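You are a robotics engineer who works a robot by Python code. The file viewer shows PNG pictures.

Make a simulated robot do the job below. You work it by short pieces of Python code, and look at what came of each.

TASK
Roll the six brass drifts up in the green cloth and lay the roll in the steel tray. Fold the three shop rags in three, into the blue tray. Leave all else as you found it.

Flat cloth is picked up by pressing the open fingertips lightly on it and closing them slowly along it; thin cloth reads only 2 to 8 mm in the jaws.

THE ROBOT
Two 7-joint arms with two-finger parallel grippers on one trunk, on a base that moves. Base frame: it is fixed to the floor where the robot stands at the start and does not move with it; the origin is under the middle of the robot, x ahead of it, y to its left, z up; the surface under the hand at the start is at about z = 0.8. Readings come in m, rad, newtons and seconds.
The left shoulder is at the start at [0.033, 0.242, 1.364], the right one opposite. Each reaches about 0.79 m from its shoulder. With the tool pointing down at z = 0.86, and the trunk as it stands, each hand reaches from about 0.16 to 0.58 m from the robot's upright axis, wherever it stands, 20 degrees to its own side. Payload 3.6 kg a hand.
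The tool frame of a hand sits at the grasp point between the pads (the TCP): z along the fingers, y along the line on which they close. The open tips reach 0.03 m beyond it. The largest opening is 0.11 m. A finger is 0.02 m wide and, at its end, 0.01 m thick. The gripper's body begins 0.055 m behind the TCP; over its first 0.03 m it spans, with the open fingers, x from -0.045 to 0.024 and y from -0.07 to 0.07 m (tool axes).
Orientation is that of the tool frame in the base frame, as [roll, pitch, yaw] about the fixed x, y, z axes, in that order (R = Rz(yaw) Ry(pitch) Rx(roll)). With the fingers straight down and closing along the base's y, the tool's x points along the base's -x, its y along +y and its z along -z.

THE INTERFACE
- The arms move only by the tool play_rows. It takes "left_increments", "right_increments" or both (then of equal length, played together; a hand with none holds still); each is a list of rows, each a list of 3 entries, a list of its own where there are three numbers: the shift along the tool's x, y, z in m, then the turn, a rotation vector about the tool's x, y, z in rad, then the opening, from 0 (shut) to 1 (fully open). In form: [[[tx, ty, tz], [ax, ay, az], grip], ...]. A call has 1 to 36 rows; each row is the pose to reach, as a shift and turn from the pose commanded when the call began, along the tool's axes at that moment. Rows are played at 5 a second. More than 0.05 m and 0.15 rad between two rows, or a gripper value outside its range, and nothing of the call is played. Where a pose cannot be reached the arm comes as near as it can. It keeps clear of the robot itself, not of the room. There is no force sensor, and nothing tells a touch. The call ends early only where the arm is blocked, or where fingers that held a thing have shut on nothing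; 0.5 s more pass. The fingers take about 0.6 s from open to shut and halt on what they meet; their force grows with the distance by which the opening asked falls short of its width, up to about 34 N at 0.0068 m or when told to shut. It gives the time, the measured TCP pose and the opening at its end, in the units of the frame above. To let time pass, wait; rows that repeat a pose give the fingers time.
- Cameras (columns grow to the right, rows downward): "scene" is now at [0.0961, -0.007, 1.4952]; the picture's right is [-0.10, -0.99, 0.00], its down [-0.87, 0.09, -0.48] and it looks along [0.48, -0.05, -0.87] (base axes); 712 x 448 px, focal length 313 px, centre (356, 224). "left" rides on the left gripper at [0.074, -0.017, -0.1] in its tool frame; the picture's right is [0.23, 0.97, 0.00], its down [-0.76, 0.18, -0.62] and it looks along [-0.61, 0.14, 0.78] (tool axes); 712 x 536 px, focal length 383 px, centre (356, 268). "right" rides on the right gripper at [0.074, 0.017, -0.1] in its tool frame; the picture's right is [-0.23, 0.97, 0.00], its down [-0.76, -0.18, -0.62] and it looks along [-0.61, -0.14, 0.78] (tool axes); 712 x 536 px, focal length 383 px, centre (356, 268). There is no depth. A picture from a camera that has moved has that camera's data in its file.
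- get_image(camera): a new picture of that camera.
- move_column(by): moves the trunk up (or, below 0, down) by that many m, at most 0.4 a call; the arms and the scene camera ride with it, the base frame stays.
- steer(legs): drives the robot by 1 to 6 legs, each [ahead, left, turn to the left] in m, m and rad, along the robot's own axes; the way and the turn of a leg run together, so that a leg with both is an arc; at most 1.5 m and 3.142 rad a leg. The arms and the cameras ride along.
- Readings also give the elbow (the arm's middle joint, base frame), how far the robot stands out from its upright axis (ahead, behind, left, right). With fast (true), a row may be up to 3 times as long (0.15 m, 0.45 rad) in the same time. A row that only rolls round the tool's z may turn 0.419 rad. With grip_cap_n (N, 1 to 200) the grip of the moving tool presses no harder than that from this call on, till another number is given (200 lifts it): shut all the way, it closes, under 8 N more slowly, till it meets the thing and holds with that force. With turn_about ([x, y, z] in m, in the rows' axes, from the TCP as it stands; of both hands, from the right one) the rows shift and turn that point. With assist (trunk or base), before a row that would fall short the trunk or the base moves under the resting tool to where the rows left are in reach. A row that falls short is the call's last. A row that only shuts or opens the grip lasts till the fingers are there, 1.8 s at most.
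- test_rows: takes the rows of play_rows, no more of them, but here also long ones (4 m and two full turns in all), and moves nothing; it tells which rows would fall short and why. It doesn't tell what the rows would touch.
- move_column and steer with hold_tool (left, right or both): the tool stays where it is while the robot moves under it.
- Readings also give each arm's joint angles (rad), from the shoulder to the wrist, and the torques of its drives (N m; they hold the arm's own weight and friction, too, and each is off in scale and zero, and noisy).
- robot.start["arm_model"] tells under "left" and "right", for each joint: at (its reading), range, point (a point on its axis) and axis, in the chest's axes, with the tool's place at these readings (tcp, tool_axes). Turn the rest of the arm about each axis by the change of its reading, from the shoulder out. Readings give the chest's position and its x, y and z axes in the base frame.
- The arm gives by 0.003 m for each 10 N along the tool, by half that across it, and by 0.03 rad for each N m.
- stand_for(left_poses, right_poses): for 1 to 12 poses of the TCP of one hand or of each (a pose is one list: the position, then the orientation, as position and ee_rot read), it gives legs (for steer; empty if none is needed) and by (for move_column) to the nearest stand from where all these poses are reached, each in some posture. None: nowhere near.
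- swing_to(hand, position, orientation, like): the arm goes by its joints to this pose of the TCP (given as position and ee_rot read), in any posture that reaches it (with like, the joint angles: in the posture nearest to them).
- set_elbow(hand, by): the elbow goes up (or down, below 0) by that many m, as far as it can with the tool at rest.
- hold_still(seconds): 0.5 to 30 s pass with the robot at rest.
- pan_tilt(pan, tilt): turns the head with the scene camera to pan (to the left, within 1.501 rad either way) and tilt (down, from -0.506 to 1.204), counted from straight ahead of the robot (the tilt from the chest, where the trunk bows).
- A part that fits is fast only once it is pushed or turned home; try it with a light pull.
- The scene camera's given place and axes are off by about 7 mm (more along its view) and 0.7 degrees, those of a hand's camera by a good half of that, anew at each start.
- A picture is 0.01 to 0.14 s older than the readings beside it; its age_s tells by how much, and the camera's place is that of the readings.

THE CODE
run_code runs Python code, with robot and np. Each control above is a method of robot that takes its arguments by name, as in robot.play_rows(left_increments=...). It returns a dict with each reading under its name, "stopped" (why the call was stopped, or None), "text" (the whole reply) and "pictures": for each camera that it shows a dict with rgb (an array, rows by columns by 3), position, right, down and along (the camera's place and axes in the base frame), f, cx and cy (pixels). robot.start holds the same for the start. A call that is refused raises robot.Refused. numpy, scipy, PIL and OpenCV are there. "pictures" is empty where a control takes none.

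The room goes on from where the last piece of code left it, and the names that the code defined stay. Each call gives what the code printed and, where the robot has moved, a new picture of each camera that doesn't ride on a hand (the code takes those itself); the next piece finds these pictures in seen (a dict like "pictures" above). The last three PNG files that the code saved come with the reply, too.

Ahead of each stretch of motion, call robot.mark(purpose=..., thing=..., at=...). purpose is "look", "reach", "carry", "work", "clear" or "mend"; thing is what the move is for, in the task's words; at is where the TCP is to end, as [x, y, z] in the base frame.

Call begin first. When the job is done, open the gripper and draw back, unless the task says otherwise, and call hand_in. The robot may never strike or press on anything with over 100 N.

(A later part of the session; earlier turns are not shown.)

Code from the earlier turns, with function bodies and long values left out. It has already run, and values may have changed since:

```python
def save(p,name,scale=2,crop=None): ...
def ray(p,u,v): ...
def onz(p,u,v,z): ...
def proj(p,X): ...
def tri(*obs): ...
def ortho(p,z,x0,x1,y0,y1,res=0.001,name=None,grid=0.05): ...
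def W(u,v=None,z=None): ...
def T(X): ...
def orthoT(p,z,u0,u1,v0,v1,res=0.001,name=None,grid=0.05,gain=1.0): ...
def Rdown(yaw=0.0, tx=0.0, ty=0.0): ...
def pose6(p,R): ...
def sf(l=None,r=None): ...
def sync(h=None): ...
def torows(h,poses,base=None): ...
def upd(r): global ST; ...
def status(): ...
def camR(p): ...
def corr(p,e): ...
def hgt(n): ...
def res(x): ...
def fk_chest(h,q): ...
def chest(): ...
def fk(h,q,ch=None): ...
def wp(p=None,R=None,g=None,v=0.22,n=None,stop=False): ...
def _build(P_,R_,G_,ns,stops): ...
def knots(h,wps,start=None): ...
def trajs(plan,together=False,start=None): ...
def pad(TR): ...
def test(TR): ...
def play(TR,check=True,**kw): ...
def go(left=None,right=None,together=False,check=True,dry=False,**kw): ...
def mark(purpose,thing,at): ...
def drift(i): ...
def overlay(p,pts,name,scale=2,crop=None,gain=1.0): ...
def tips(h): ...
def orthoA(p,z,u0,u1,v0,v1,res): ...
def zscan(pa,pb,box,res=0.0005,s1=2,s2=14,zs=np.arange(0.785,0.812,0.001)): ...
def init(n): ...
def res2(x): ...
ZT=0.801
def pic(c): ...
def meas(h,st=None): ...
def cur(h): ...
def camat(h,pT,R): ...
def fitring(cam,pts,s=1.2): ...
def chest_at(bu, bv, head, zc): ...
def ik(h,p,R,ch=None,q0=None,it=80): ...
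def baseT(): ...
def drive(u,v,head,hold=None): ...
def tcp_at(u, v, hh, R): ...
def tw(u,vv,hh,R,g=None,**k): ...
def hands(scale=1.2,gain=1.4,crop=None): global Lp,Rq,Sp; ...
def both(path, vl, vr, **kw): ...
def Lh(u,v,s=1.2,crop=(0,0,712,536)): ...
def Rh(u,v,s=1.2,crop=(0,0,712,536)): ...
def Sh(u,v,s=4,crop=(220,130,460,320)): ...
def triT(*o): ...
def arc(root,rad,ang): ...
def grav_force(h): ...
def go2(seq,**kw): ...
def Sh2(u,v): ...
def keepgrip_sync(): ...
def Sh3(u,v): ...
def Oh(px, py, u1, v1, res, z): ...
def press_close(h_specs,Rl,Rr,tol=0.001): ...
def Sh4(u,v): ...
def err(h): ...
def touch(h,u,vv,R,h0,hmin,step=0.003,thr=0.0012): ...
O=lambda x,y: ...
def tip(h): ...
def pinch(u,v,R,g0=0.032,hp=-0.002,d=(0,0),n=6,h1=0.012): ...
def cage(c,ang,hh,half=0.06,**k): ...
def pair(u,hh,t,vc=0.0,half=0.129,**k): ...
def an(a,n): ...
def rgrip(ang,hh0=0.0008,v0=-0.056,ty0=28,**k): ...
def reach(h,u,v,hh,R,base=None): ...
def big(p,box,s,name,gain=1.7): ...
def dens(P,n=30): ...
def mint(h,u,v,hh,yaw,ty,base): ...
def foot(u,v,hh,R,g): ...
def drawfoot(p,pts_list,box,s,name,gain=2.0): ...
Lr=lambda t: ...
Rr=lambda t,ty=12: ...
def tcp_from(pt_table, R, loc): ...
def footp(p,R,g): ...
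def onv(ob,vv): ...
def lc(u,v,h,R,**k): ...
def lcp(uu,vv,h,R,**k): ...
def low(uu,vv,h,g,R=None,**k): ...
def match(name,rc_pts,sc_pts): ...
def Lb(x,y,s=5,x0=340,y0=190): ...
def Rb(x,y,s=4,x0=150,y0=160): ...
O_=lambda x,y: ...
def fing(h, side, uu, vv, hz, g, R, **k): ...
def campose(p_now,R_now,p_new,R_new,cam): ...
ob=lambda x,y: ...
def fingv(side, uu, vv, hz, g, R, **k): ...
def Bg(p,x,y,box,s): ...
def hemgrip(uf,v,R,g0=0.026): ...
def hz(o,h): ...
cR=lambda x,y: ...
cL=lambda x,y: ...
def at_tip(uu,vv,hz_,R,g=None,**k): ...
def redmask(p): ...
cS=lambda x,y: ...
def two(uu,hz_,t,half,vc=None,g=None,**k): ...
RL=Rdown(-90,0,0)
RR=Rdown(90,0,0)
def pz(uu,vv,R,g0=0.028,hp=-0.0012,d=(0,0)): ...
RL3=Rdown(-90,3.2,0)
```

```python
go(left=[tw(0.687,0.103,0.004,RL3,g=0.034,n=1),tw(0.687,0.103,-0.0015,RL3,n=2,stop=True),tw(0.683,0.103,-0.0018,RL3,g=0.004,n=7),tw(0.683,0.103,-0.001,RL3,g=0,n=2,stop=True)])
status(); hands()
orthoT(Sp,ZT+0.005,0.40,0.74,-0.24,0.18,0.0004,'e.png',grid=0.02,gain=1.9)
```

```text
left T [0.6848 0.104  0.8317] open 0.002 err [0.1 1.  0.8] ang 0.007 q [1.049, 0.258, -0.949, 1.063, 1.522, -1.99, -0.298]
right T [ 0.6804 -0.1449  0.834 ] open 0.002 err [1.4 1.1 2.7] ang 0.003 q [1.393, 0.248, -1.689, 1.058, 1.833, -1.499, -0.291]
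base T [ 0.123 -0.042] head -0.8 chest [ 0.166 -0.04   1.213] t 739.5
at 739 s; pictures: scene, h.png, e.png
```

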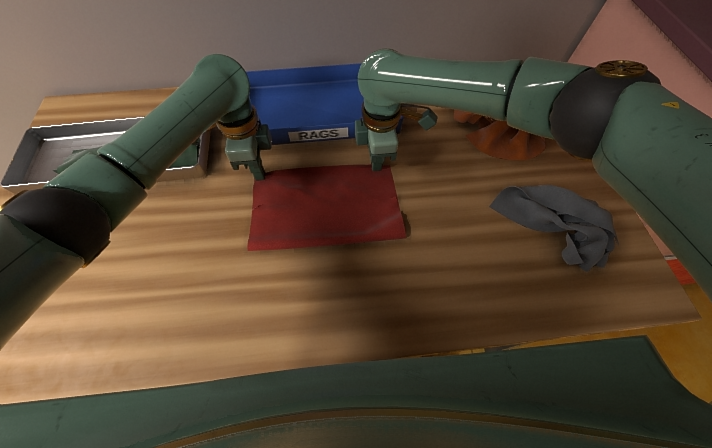

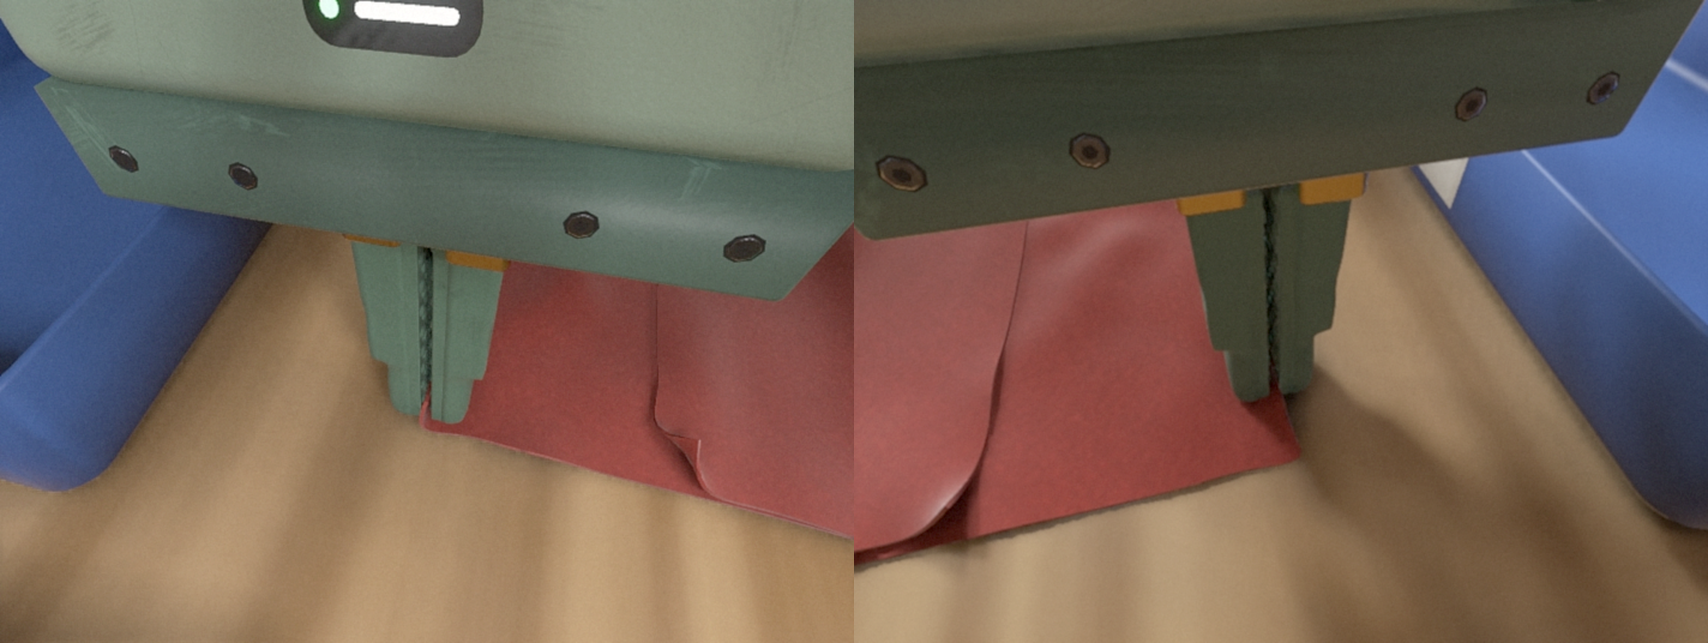

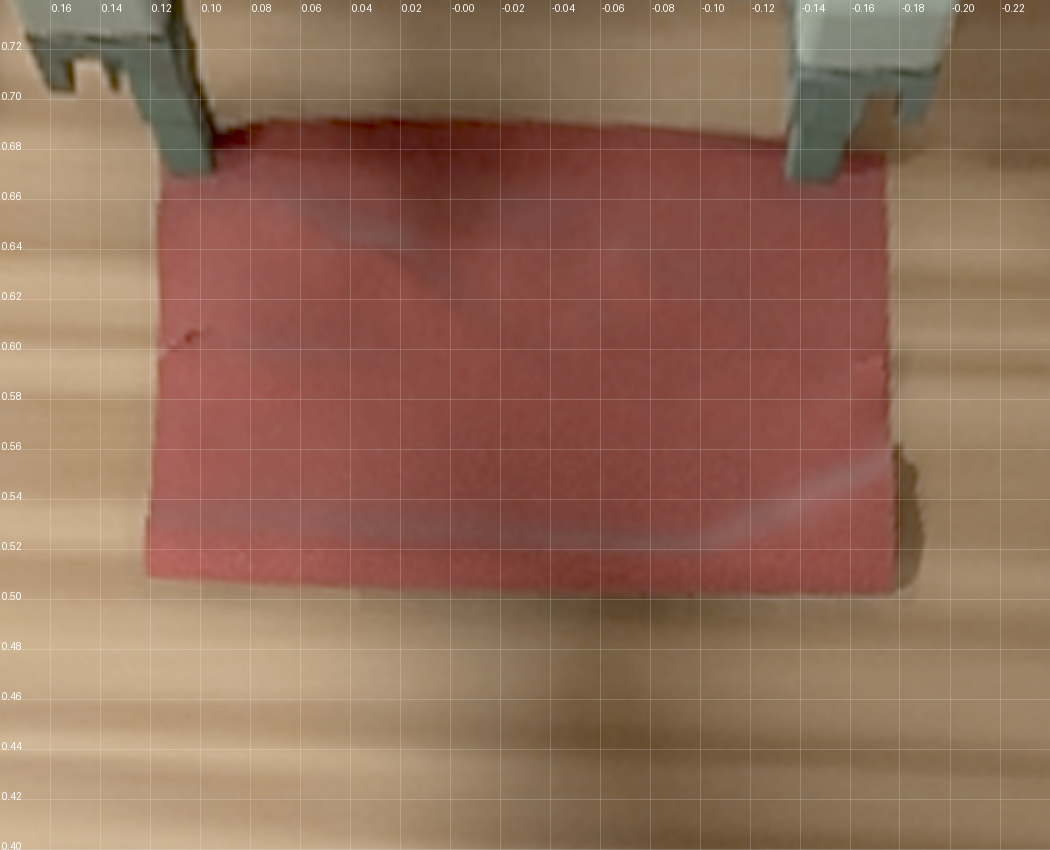

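```python
def lr(uL,uR,hz_,t,vL=0.104,vR=-0.147,g=None,**k):
    return at_tip(uL,vL,hz_,Rdown(-90,t,0),g,**k),at_tip(uR,vR,hz_,Rdown(90,t,0),g,**k)
mark('work','red shop rag',(0.52,-0.147,0.846))
go2([lr(0.669,0.665,0.038,0,v=0.1),lr(0.637,0.632,0.067,-3,v=0.13),lr(0.592,0.586,0.075,-6,vL=0.105,vR=-0.148,v=0.13),lr(0.55,0.543,0.053,-10,vL=0.106,vR=-0.149,v=0.12),
     lr(0.529,0.521,0.024,-12,vL=0.106,vR=-0.149,v=0.08),lr(0.527,0.519,0.015,-12,vL=0.106,vR=-0.149,n=2,stop=True)])
status(); hands()
orthoT(Sp,ZT+0.008,0.44,0.70,-0.24,0.18,0.0004,'e.png',grid=0.02,gain=1.9)
```

```text
left T [0.5203 0.1058 0.8467] open 0.002 err [-0.4 -0.2  0.4] ang 0.006 q [0.714, 0.639, -1.054, 2.086, 1.346, -2.068, 0.274]
right T [ 0.513  -0.1472  0.8471] open 0.002 err [0.2 1.8 0.8] ang 0.006 q [1.428, 0.55, -1.899, 2.037, 1.367, -1.518, 0.517]
base T [ 0.123 -0.042] head -0.8 chest [ 0.166 -0.04   1.214] t 742.7
at 743 s; pictures: scene, h.png, e.png
```

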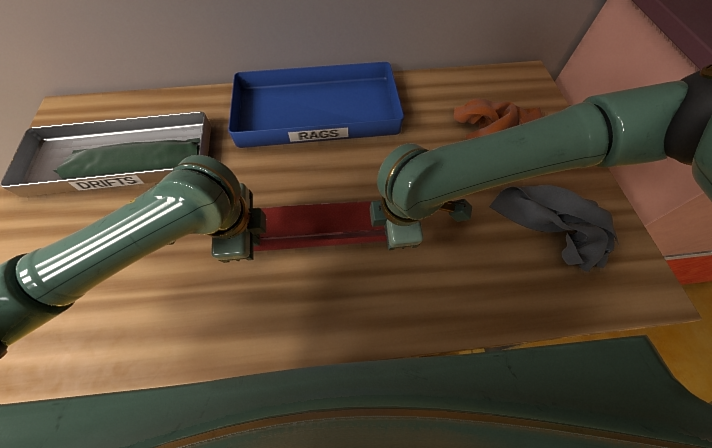

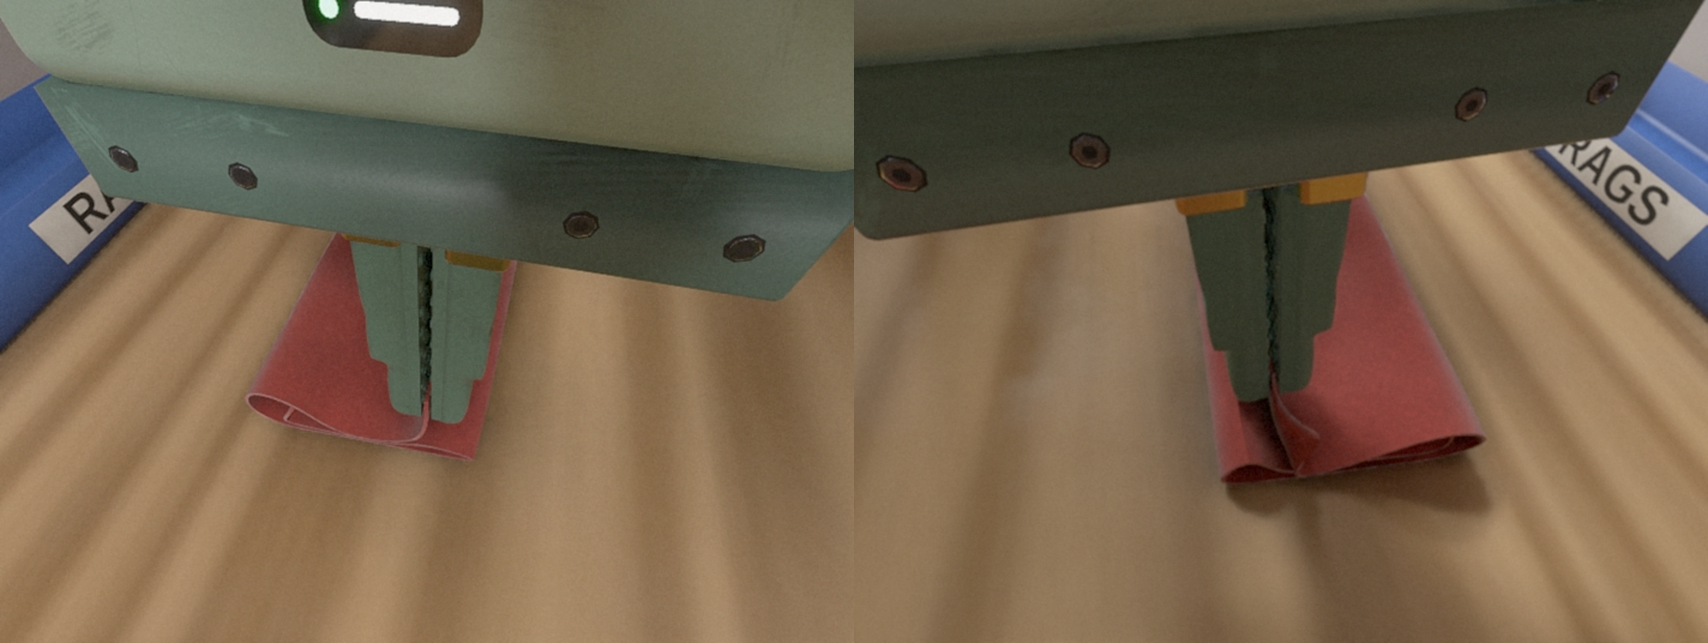

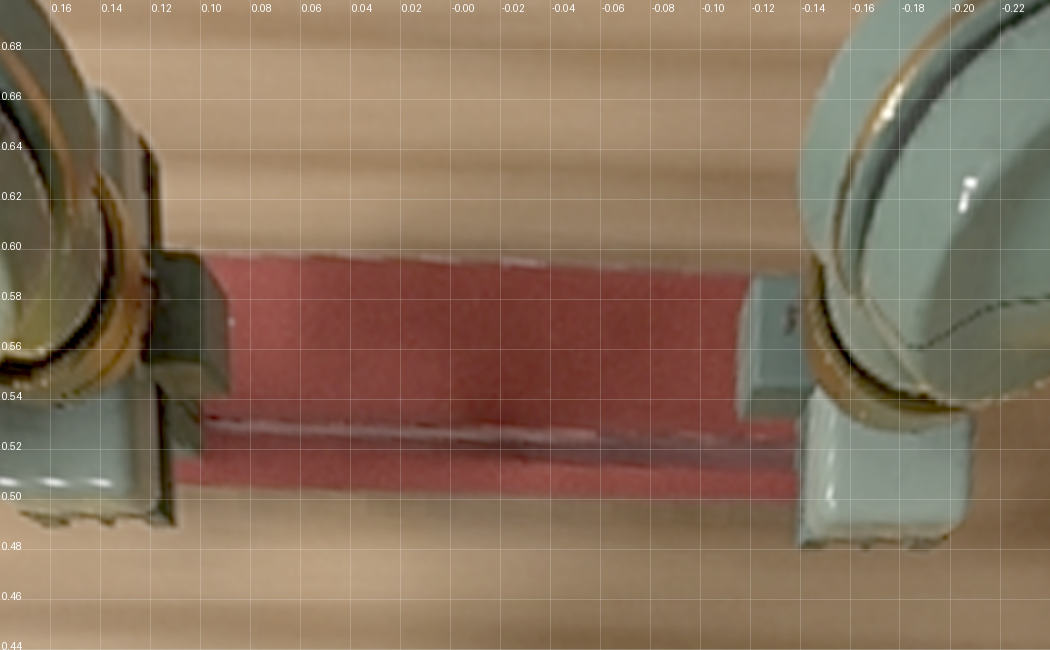

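```python
RL=Rdown(-90,-9,0); RR=Rdown(90,-9,0)
mark('reach','red shop rag',(0.512,-0.149,0.835))
go2([(fing(0,+1,0.530,0.106,0.018,0.032,RL,n=2),fing(0,+1,0.523,-0.151,0.019,0.032,RR,n=2)),
     (fing(0,+1,0.531,0.106,0.0042,0.032,RL,n=3,stop=True),fing(0,+1,0.524,-0.153,0.0056,0.032,RR,n=3,stop=True))])
status(); hands()
big(Lp,(170,250,470,430),4,'c.png'); big(Rq,(250,250,560,430),4,'d.png',gain=2)
```

```text
left T [0.511  0.1074 0.8337] open 0.032 err [0.5 1.4 0.4] ang 0.003 q [0.696, 0.641, -1.066, 2.065, 1.358, -2.054, 0.264]
right T [ 0.5036 -0.1519  0.8353] open 0.032 err [0.1 1.1 0.6] ang 0.002 q [1.407, 0.557, -1.906, 2.021, 1.388, -1.501, 0.485]
base T [ 0.123 -0.042] head -0.8 chest [ 0.166 -0.04   1.214] t 744.1
at 744 s; pictures: scene, h.png, c.png, d.png
```

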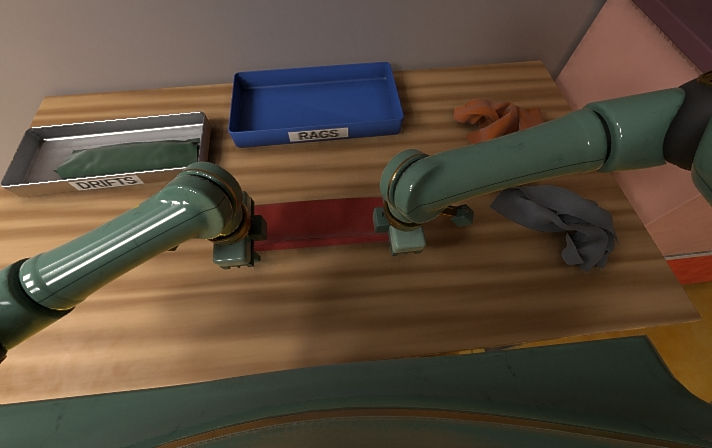

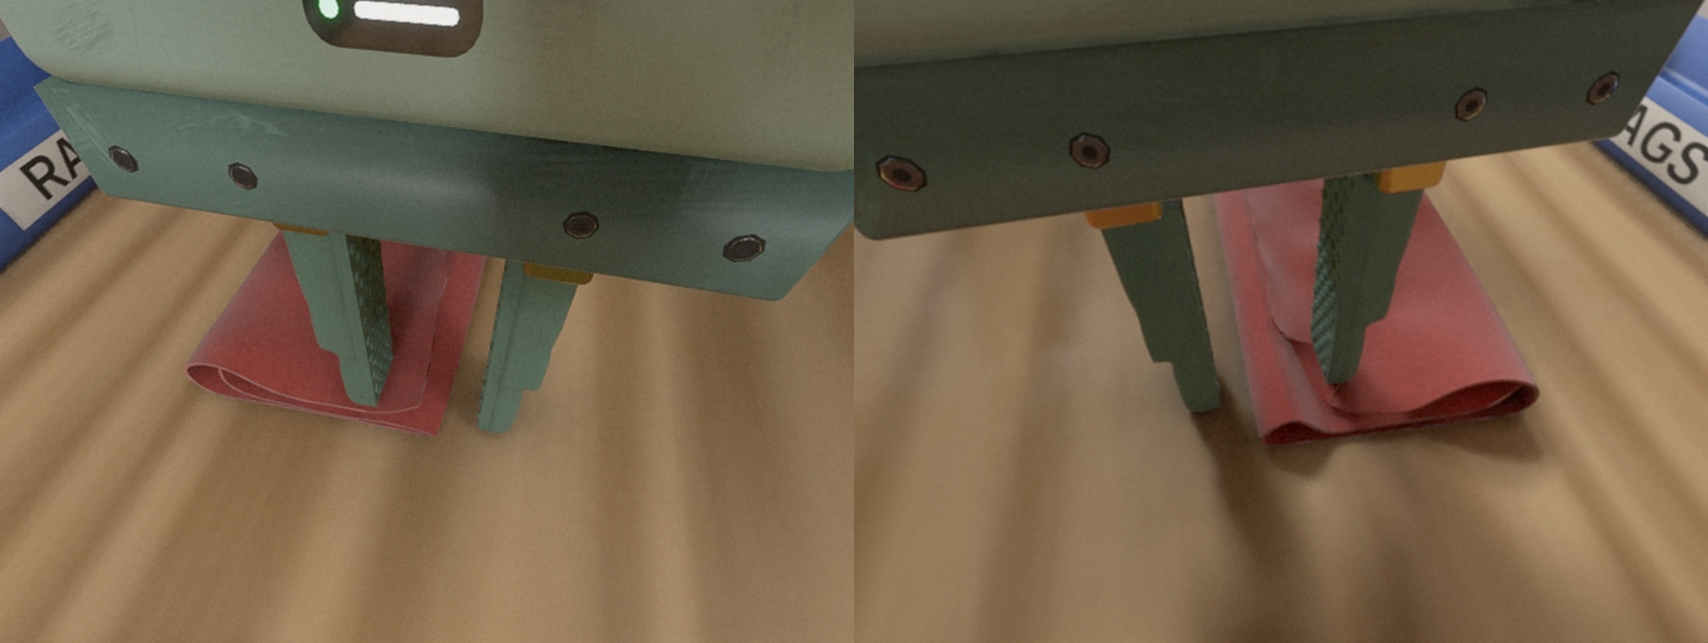

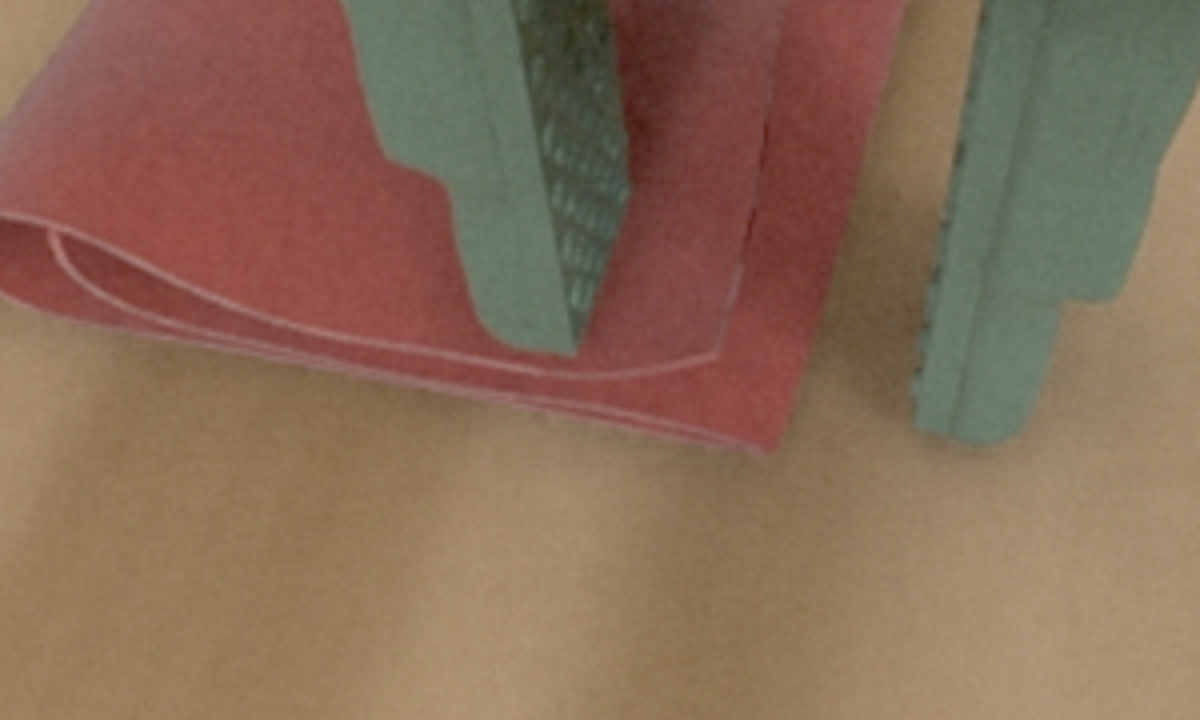

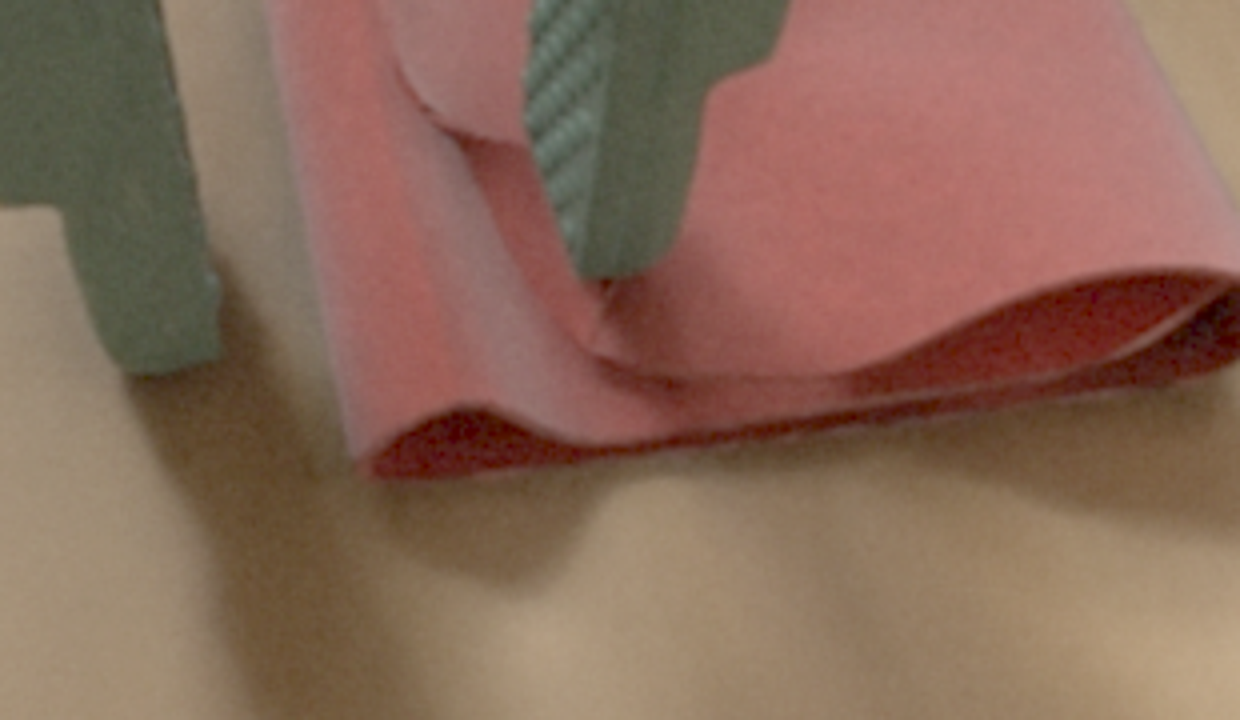

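```python
go(right=[fing(0,+1,0.526,-0.15,0.014,0.034,RR,n=1),fing(0,+1,0.529,-0.134,0.014,0.035,RR,n=2),fing(0,+1,0.529,-0.134,0.0058,0.035,RR,n=2,stop=True)])
go2([(fing(0,+1,0.531,0.106,0.0022,0.022,RL,n=3),fing(0,+1,0.529,-0.134,0.0044,0.026,RR,n=3)),
     (fing(0,+1,0.529,0.106,0.0022,0.008,RL,n=4),fing(0,+1,0.526,-0.134,0.0044,0.008,RR,n=4)),
     (fing(0,+1,0.527,0.106,0.0035,0.0,RL,n=2,stop=True),fing(0,+1,0.524,-0.134,0.0055,0.0,RR,n=2,stop=True))])
status(); hands()
big(Lp,(170,250,470,430),4,'c.png'); big(Rq,(250,250,560,430),4,'d.png',gain=2)
```

```text
left T [0.5218 0.1071 0.8355] open 0.0016 err [-0.5  1.1  0.4] ang 0.004 q [0.717, 0.627, -1.059, 2.03, 1.372, -2.054, 0.248]
right T [ 0.5202 -0.1336  0.8376] open 0.0027 err [0.9 0.4 0.5] ang 0.005 q [1.415, 0.49, -1.883, 1.939, 1.438, -1.503, 0.456]
base T [ 0.123 -0.042] head -0.8 chest [ 0.166 -0.04   1.214] t 747.7
at 748 s; pictures: scene, h.png, c.png, d.png
```

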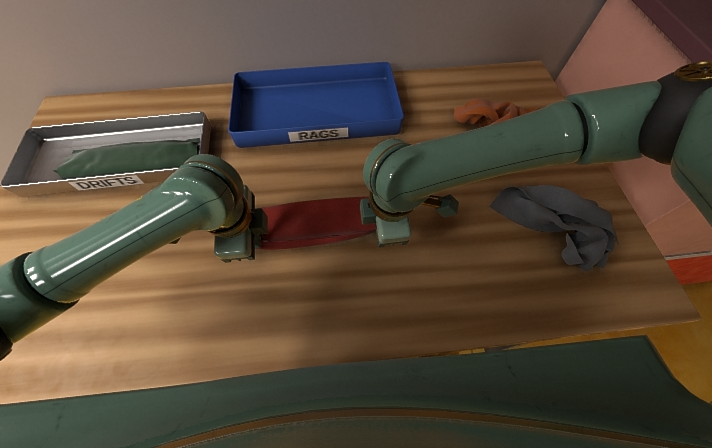

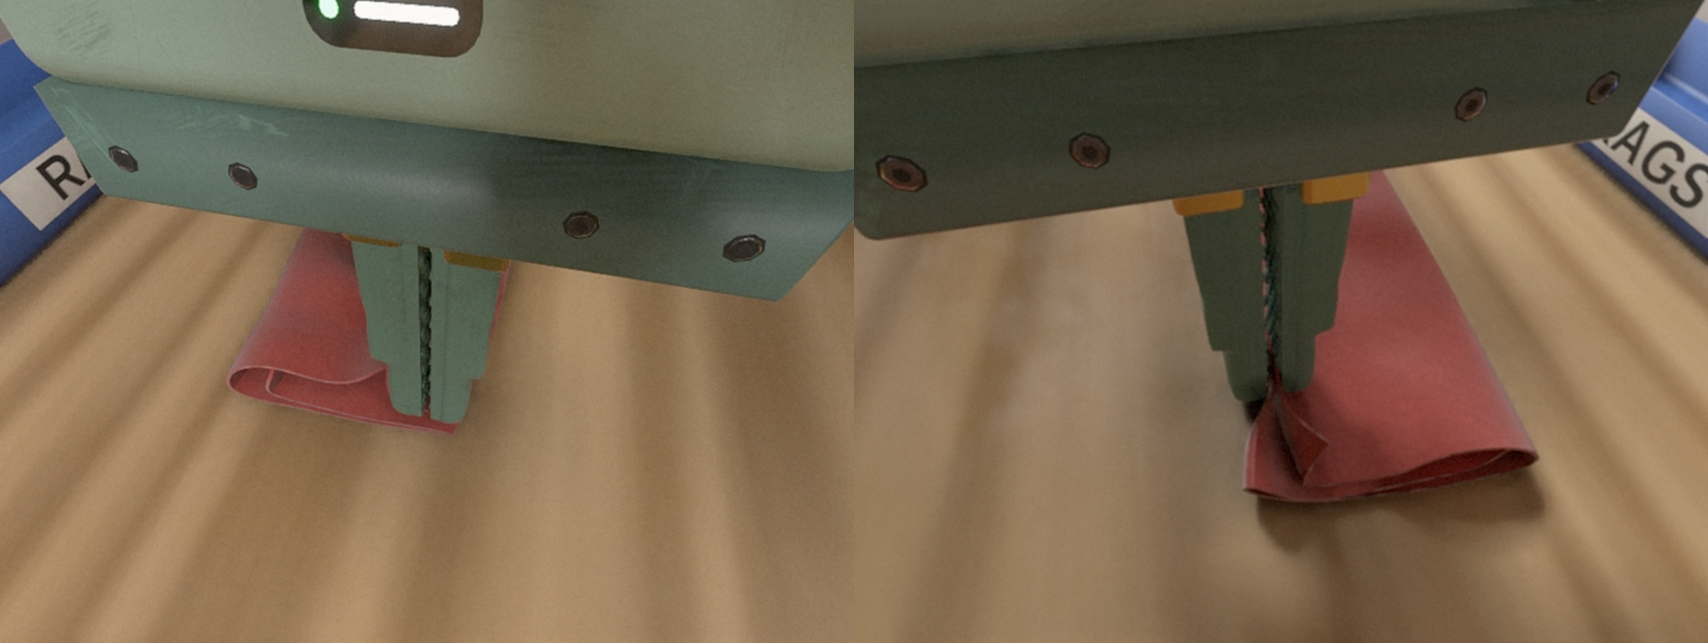

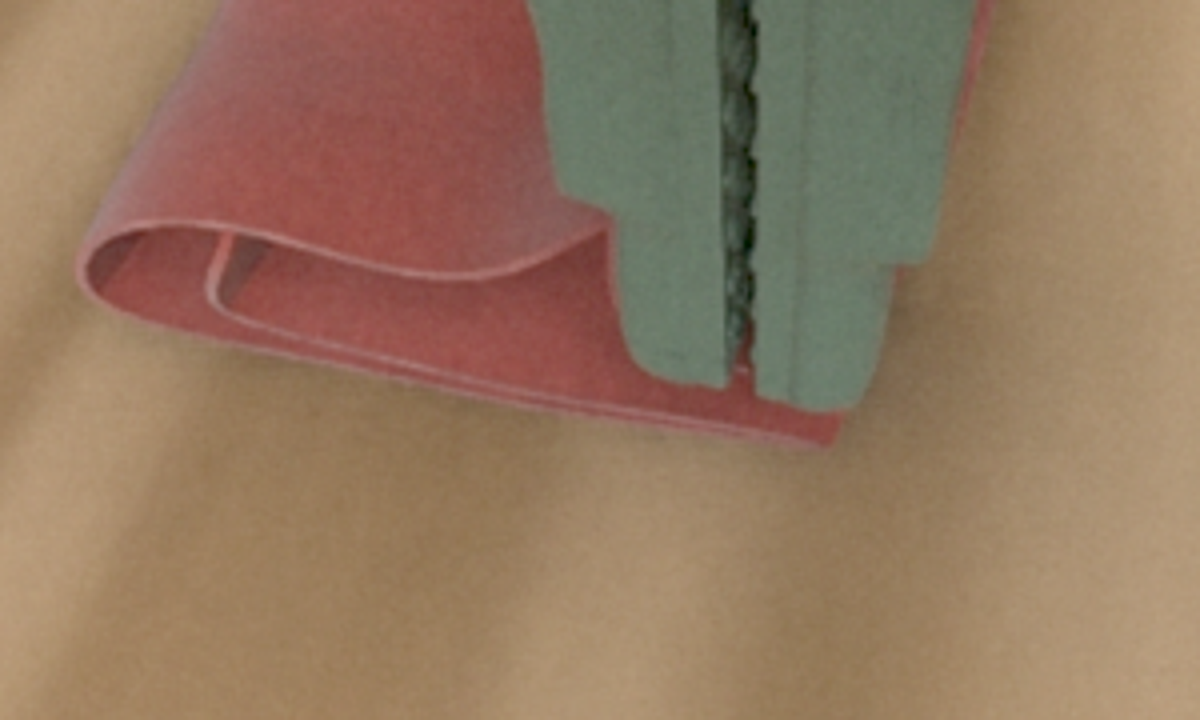

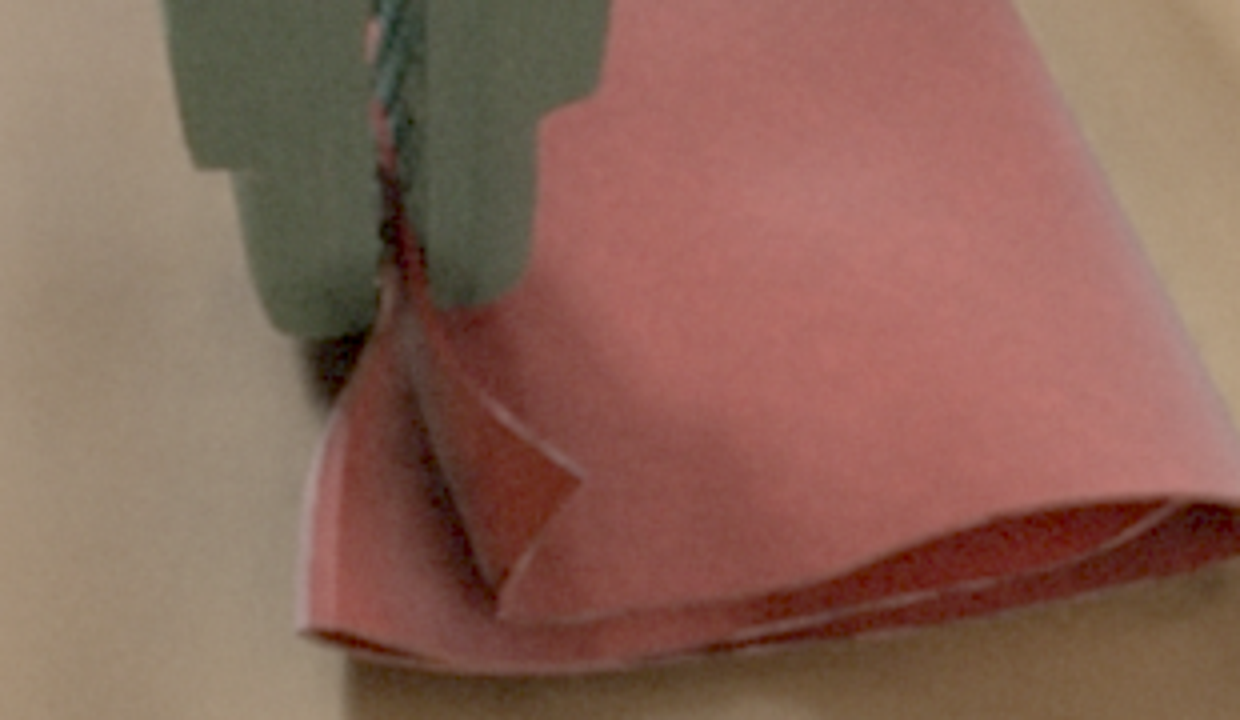

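```python
mark('mend','red shop rag',(0.515,0.09,0.835))
go2([(fing(0,+1,0.529,0.108,0.011,0.03,RL,n=2),fing(0,+1,0.523,-0.134,0.016,0.0,RR,n=2)),
     (fing(0,+1,0.537,0.092,0.016,0.038,RL,n=2,stop=True),fing(0,+1,0.522,-0.133,0.03,0.0,RR,n=2,stop=True))])
status(); hands()
drawfoot(Lp,[(footp(T(fing(0,+1,0.537,0.092,0.003,0.038,RL)['p']),RL,0.038),(255,0,255))],(130,190,500,430),3.5,'c.png',gain=1.7)
orthoT(Sp,ZT+0.008,0.44,0.70,-0.24,0.18,0.0004,'e.png',grid=0.02,gain=1.9)
```

```text
left T [0.5136 0.093  0.8448] open 0.0378 err [0.1 1.  0.2] ang 0.006 q [0.74, 0.6, -1.087, 2.063, 1.408, -2.117, 0.335]
right T [ 0.5176 -0.133   0.8616] open 0.0027 err [ 0.3  0.  -0. ] ang 0.005 q [1.468, 0.501, -1.871, 1.993, 1.501, -1.543, 0.489]
base T [ 0.123 -0.042] head -0.8 chest [ 0.166 -0.04   1.214] t 748.8
at 749 s; pictures: scene, h.png, c.png, e.png
```

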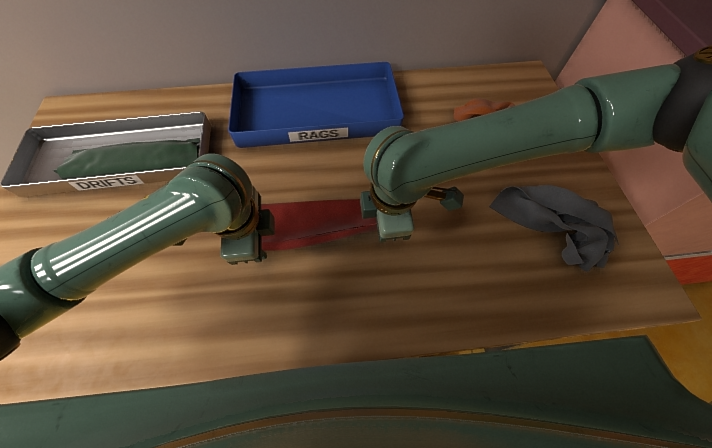

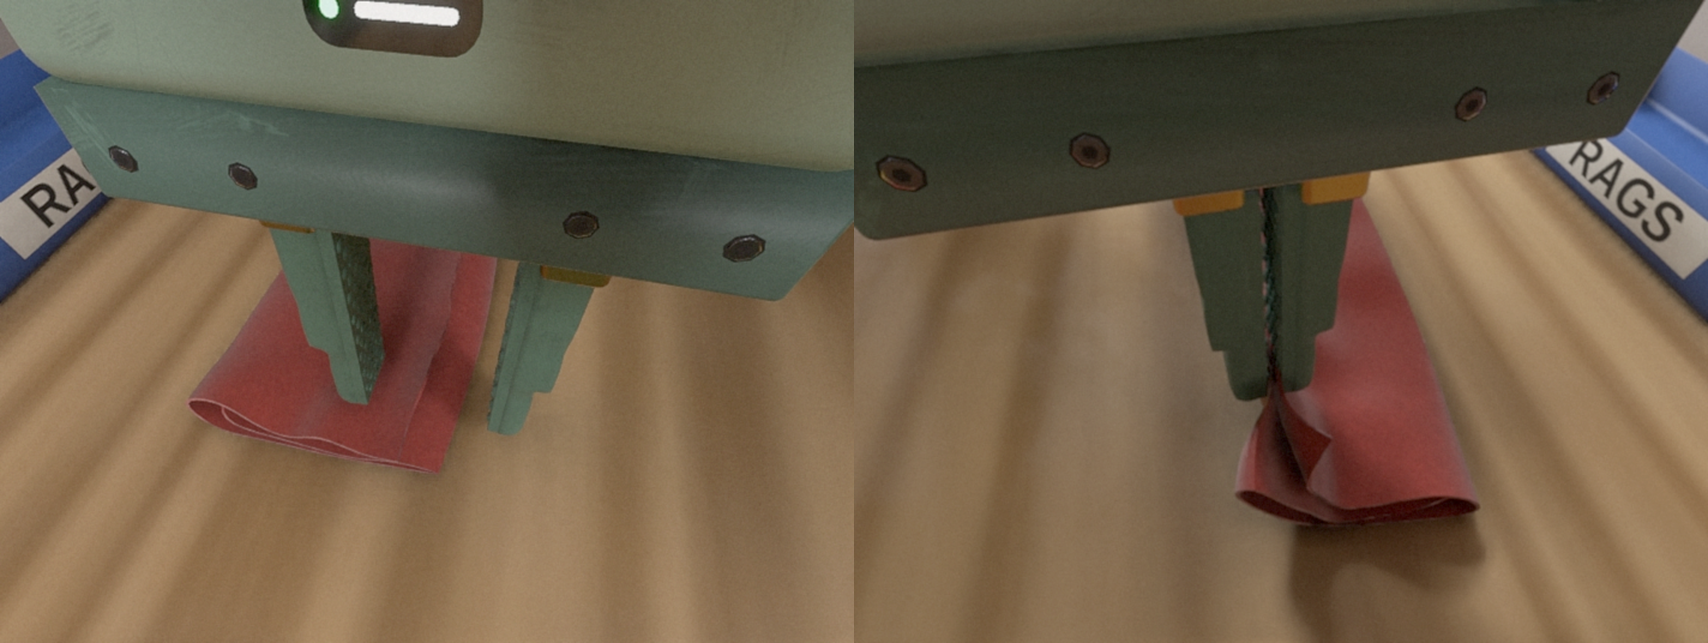

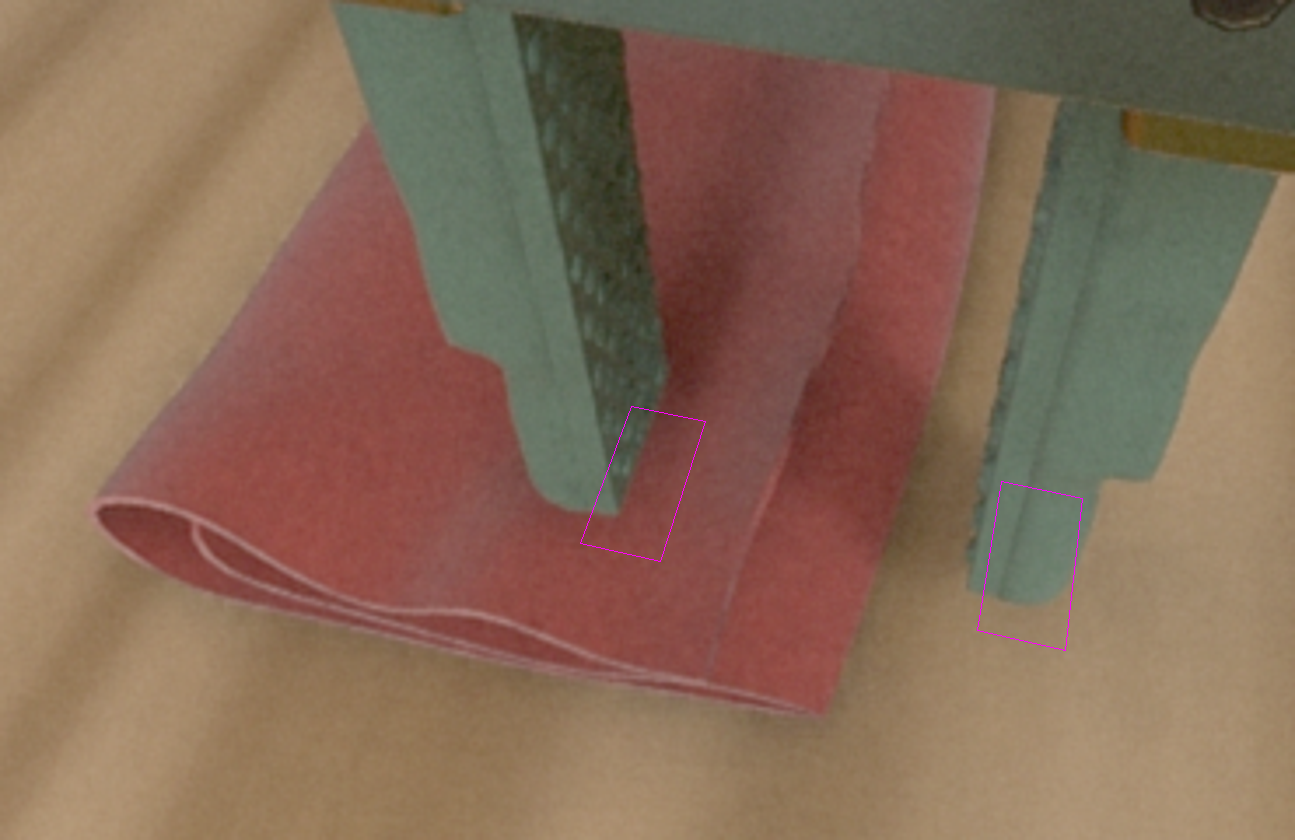

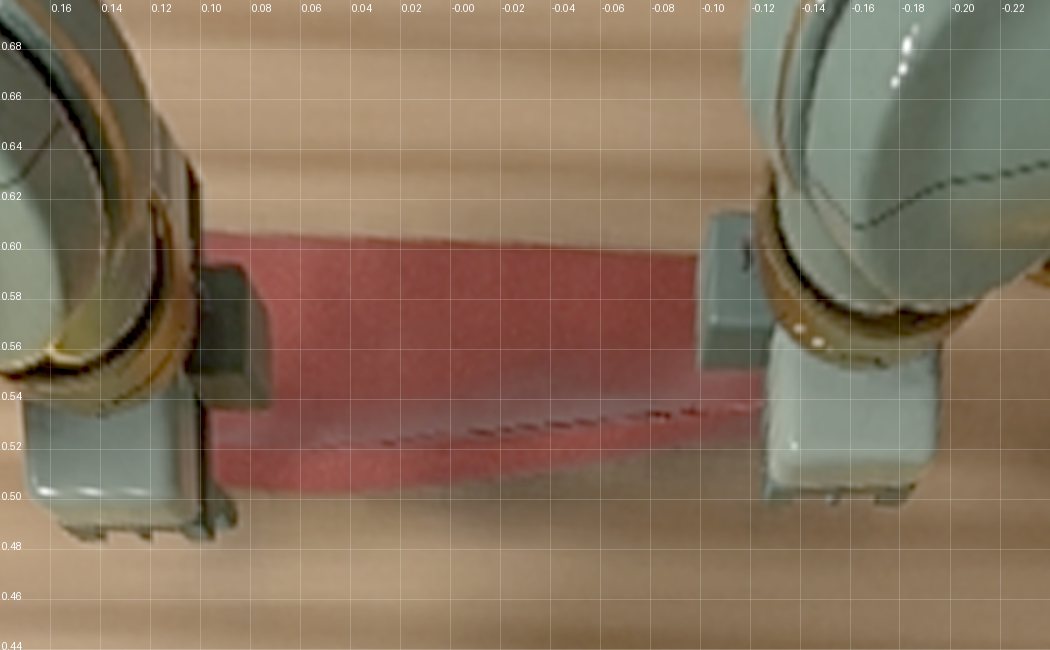

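```python
RL=Rdown(-90,-7,0)
go(left=[fing(0,+1,0.538,0.074,0.012,0.040,RL,n=2),fing(0,+1,0.538,0.074,0.0022,0.040,RL,n=2,stop=True)])
status()
go(left=[fing(0,+1,0.537,0.074,0.0012,0.026,RL,n=4),fing(0,+1,0.533,0.074,0.0016,0.008,RL,n=4),fing(0,+1,0.531,0.074,0.003,0.0,RL,n=2,stop=True)])
status(); hands()
big(Lp,(130,190,500,430),3.5,'c.png')
```

```text
left T [0.5143 0.0756 0.8333] open 0.041 err [-0.2  1.6  1.8] ang 0.003 q [0.749, 0.539, -1.107, 1.991, 1.415, -2.112, 0.325]
right T [ 0.5174 -0.1324  0.8618] open 0.0027 err [0.1 0.6 0.2] ang 0.005 q [1.468, 0.501, -1.873, 1.993, 1.499, -1.541, 0.489]
base T [ 0.123 -0.042] head -0.8 chest [ 0.166 -0.04   1.214] t 749.8
left T [0.5272 0.0748 0.8346] open 0.0027 err [-0.1  0.8 -0.1] ang 0.004 q [0.771, 0.524, -1.1, 1.948, 1.426, -2.108, 0.302]
right T [ 0.5178 -0.1326  0.8616] open 0.0027 err [ 0.5  0.4 -0. ] ang 0.005 q [1.468, 0.501, -1.871, 1.993, 1.499, -1.541, 0.489]
base T [ 0.123 -0.042] head -0.8 chest [ 0.166 -0.04   1.214] t 752.2
at 752 s; pictures: scene, h.png, c.png
```

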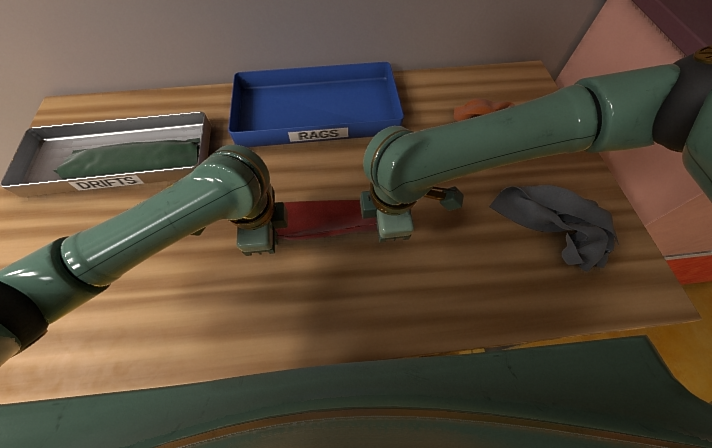

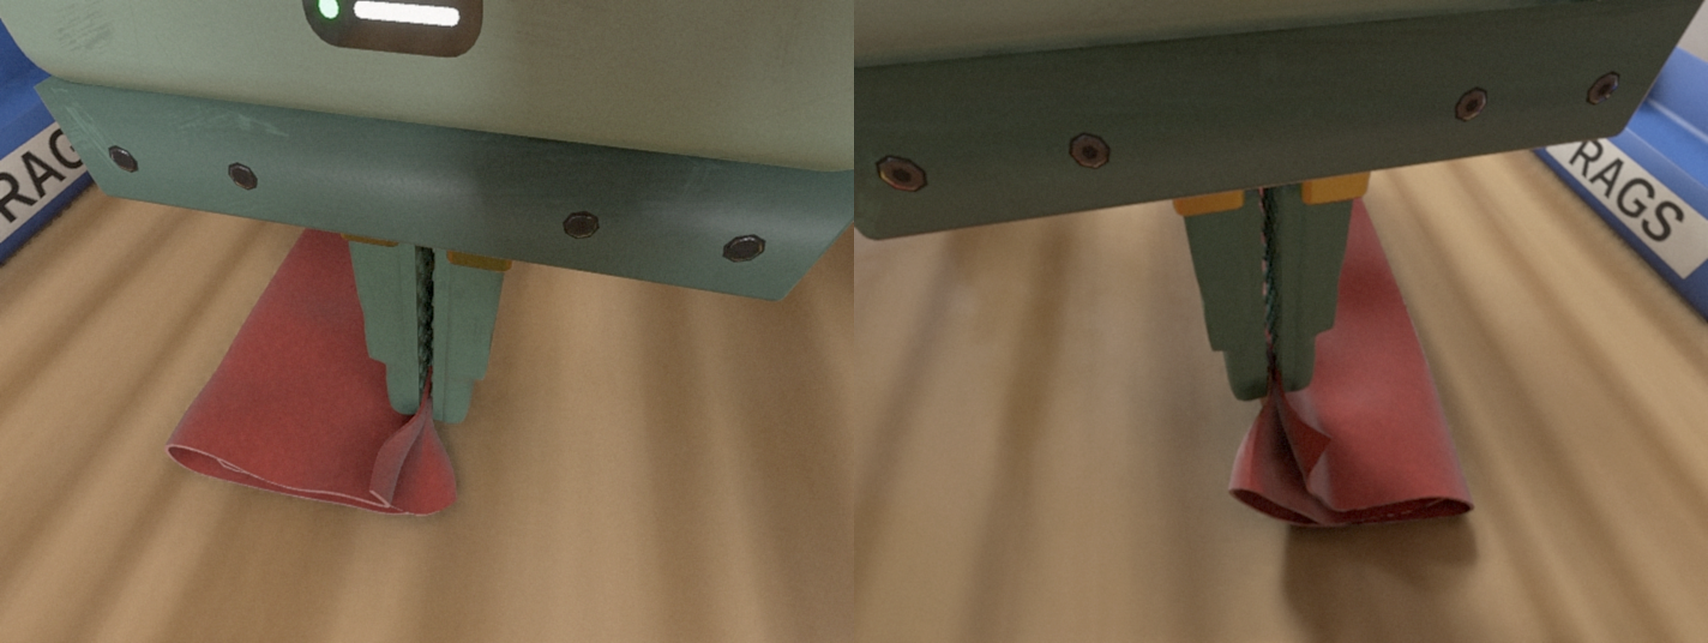

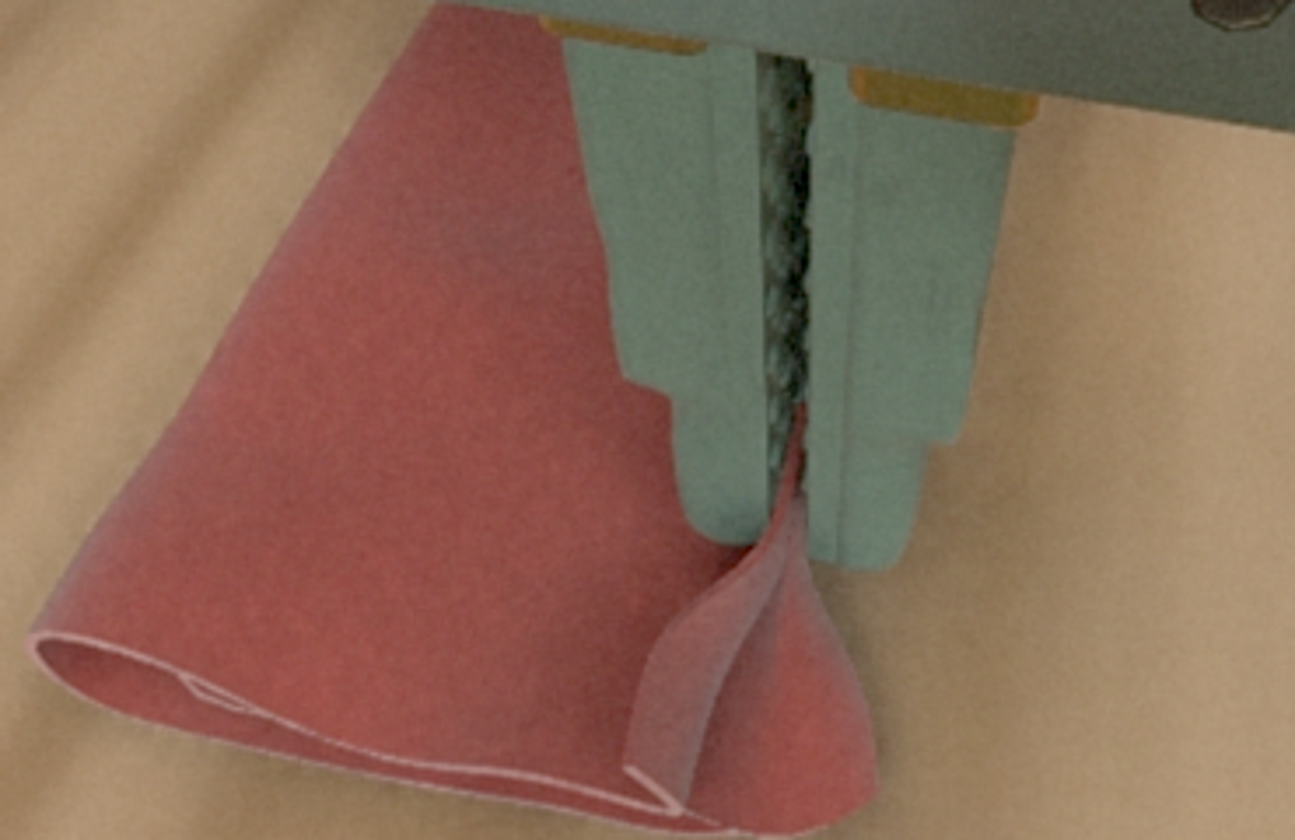

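```python
mark('carry','red shop rag',(0.80,-0.133,0.845))
k=dict(vL=0.076,vR=-0.133)
go2([lr(0.54,0.535,0.06,-9,**k,v=0.12),lr(0.60,0.60,0.14,-12,**k,v=0.2),lr(0.76,0.76,0.16,-30,**k,v=0.22),lr(0.868,0.868,0.105,-43,**k,v=0.14,stop=True)])
status(); hands()
overlay(Sp,[],'b.png',5,crop=(200,20,440,180),gain=2.0)
```

```text
left T [0.8478 0.0776 0.929 ] open 0.0027 err [0.3 1.6 0.1] ang 0.004 q [1.185, 0.176, -0.991, 0.951, 0.747, -1.208, -0.496]
right T [ 0.8485 -0.1315  0.9287] open 0.0027 err [ 0.9  1.5 -0.2] ang 0.005 q [1.473, 0.12, -1.677, 0.815, 1.101, -0.962, -0.281]
base T [ 0.123 -0.042] head -0.8 chest [ 0.166 -0.04   1.214] t 755.7
at 757 s; pictures: scene, h.png, b.png
```

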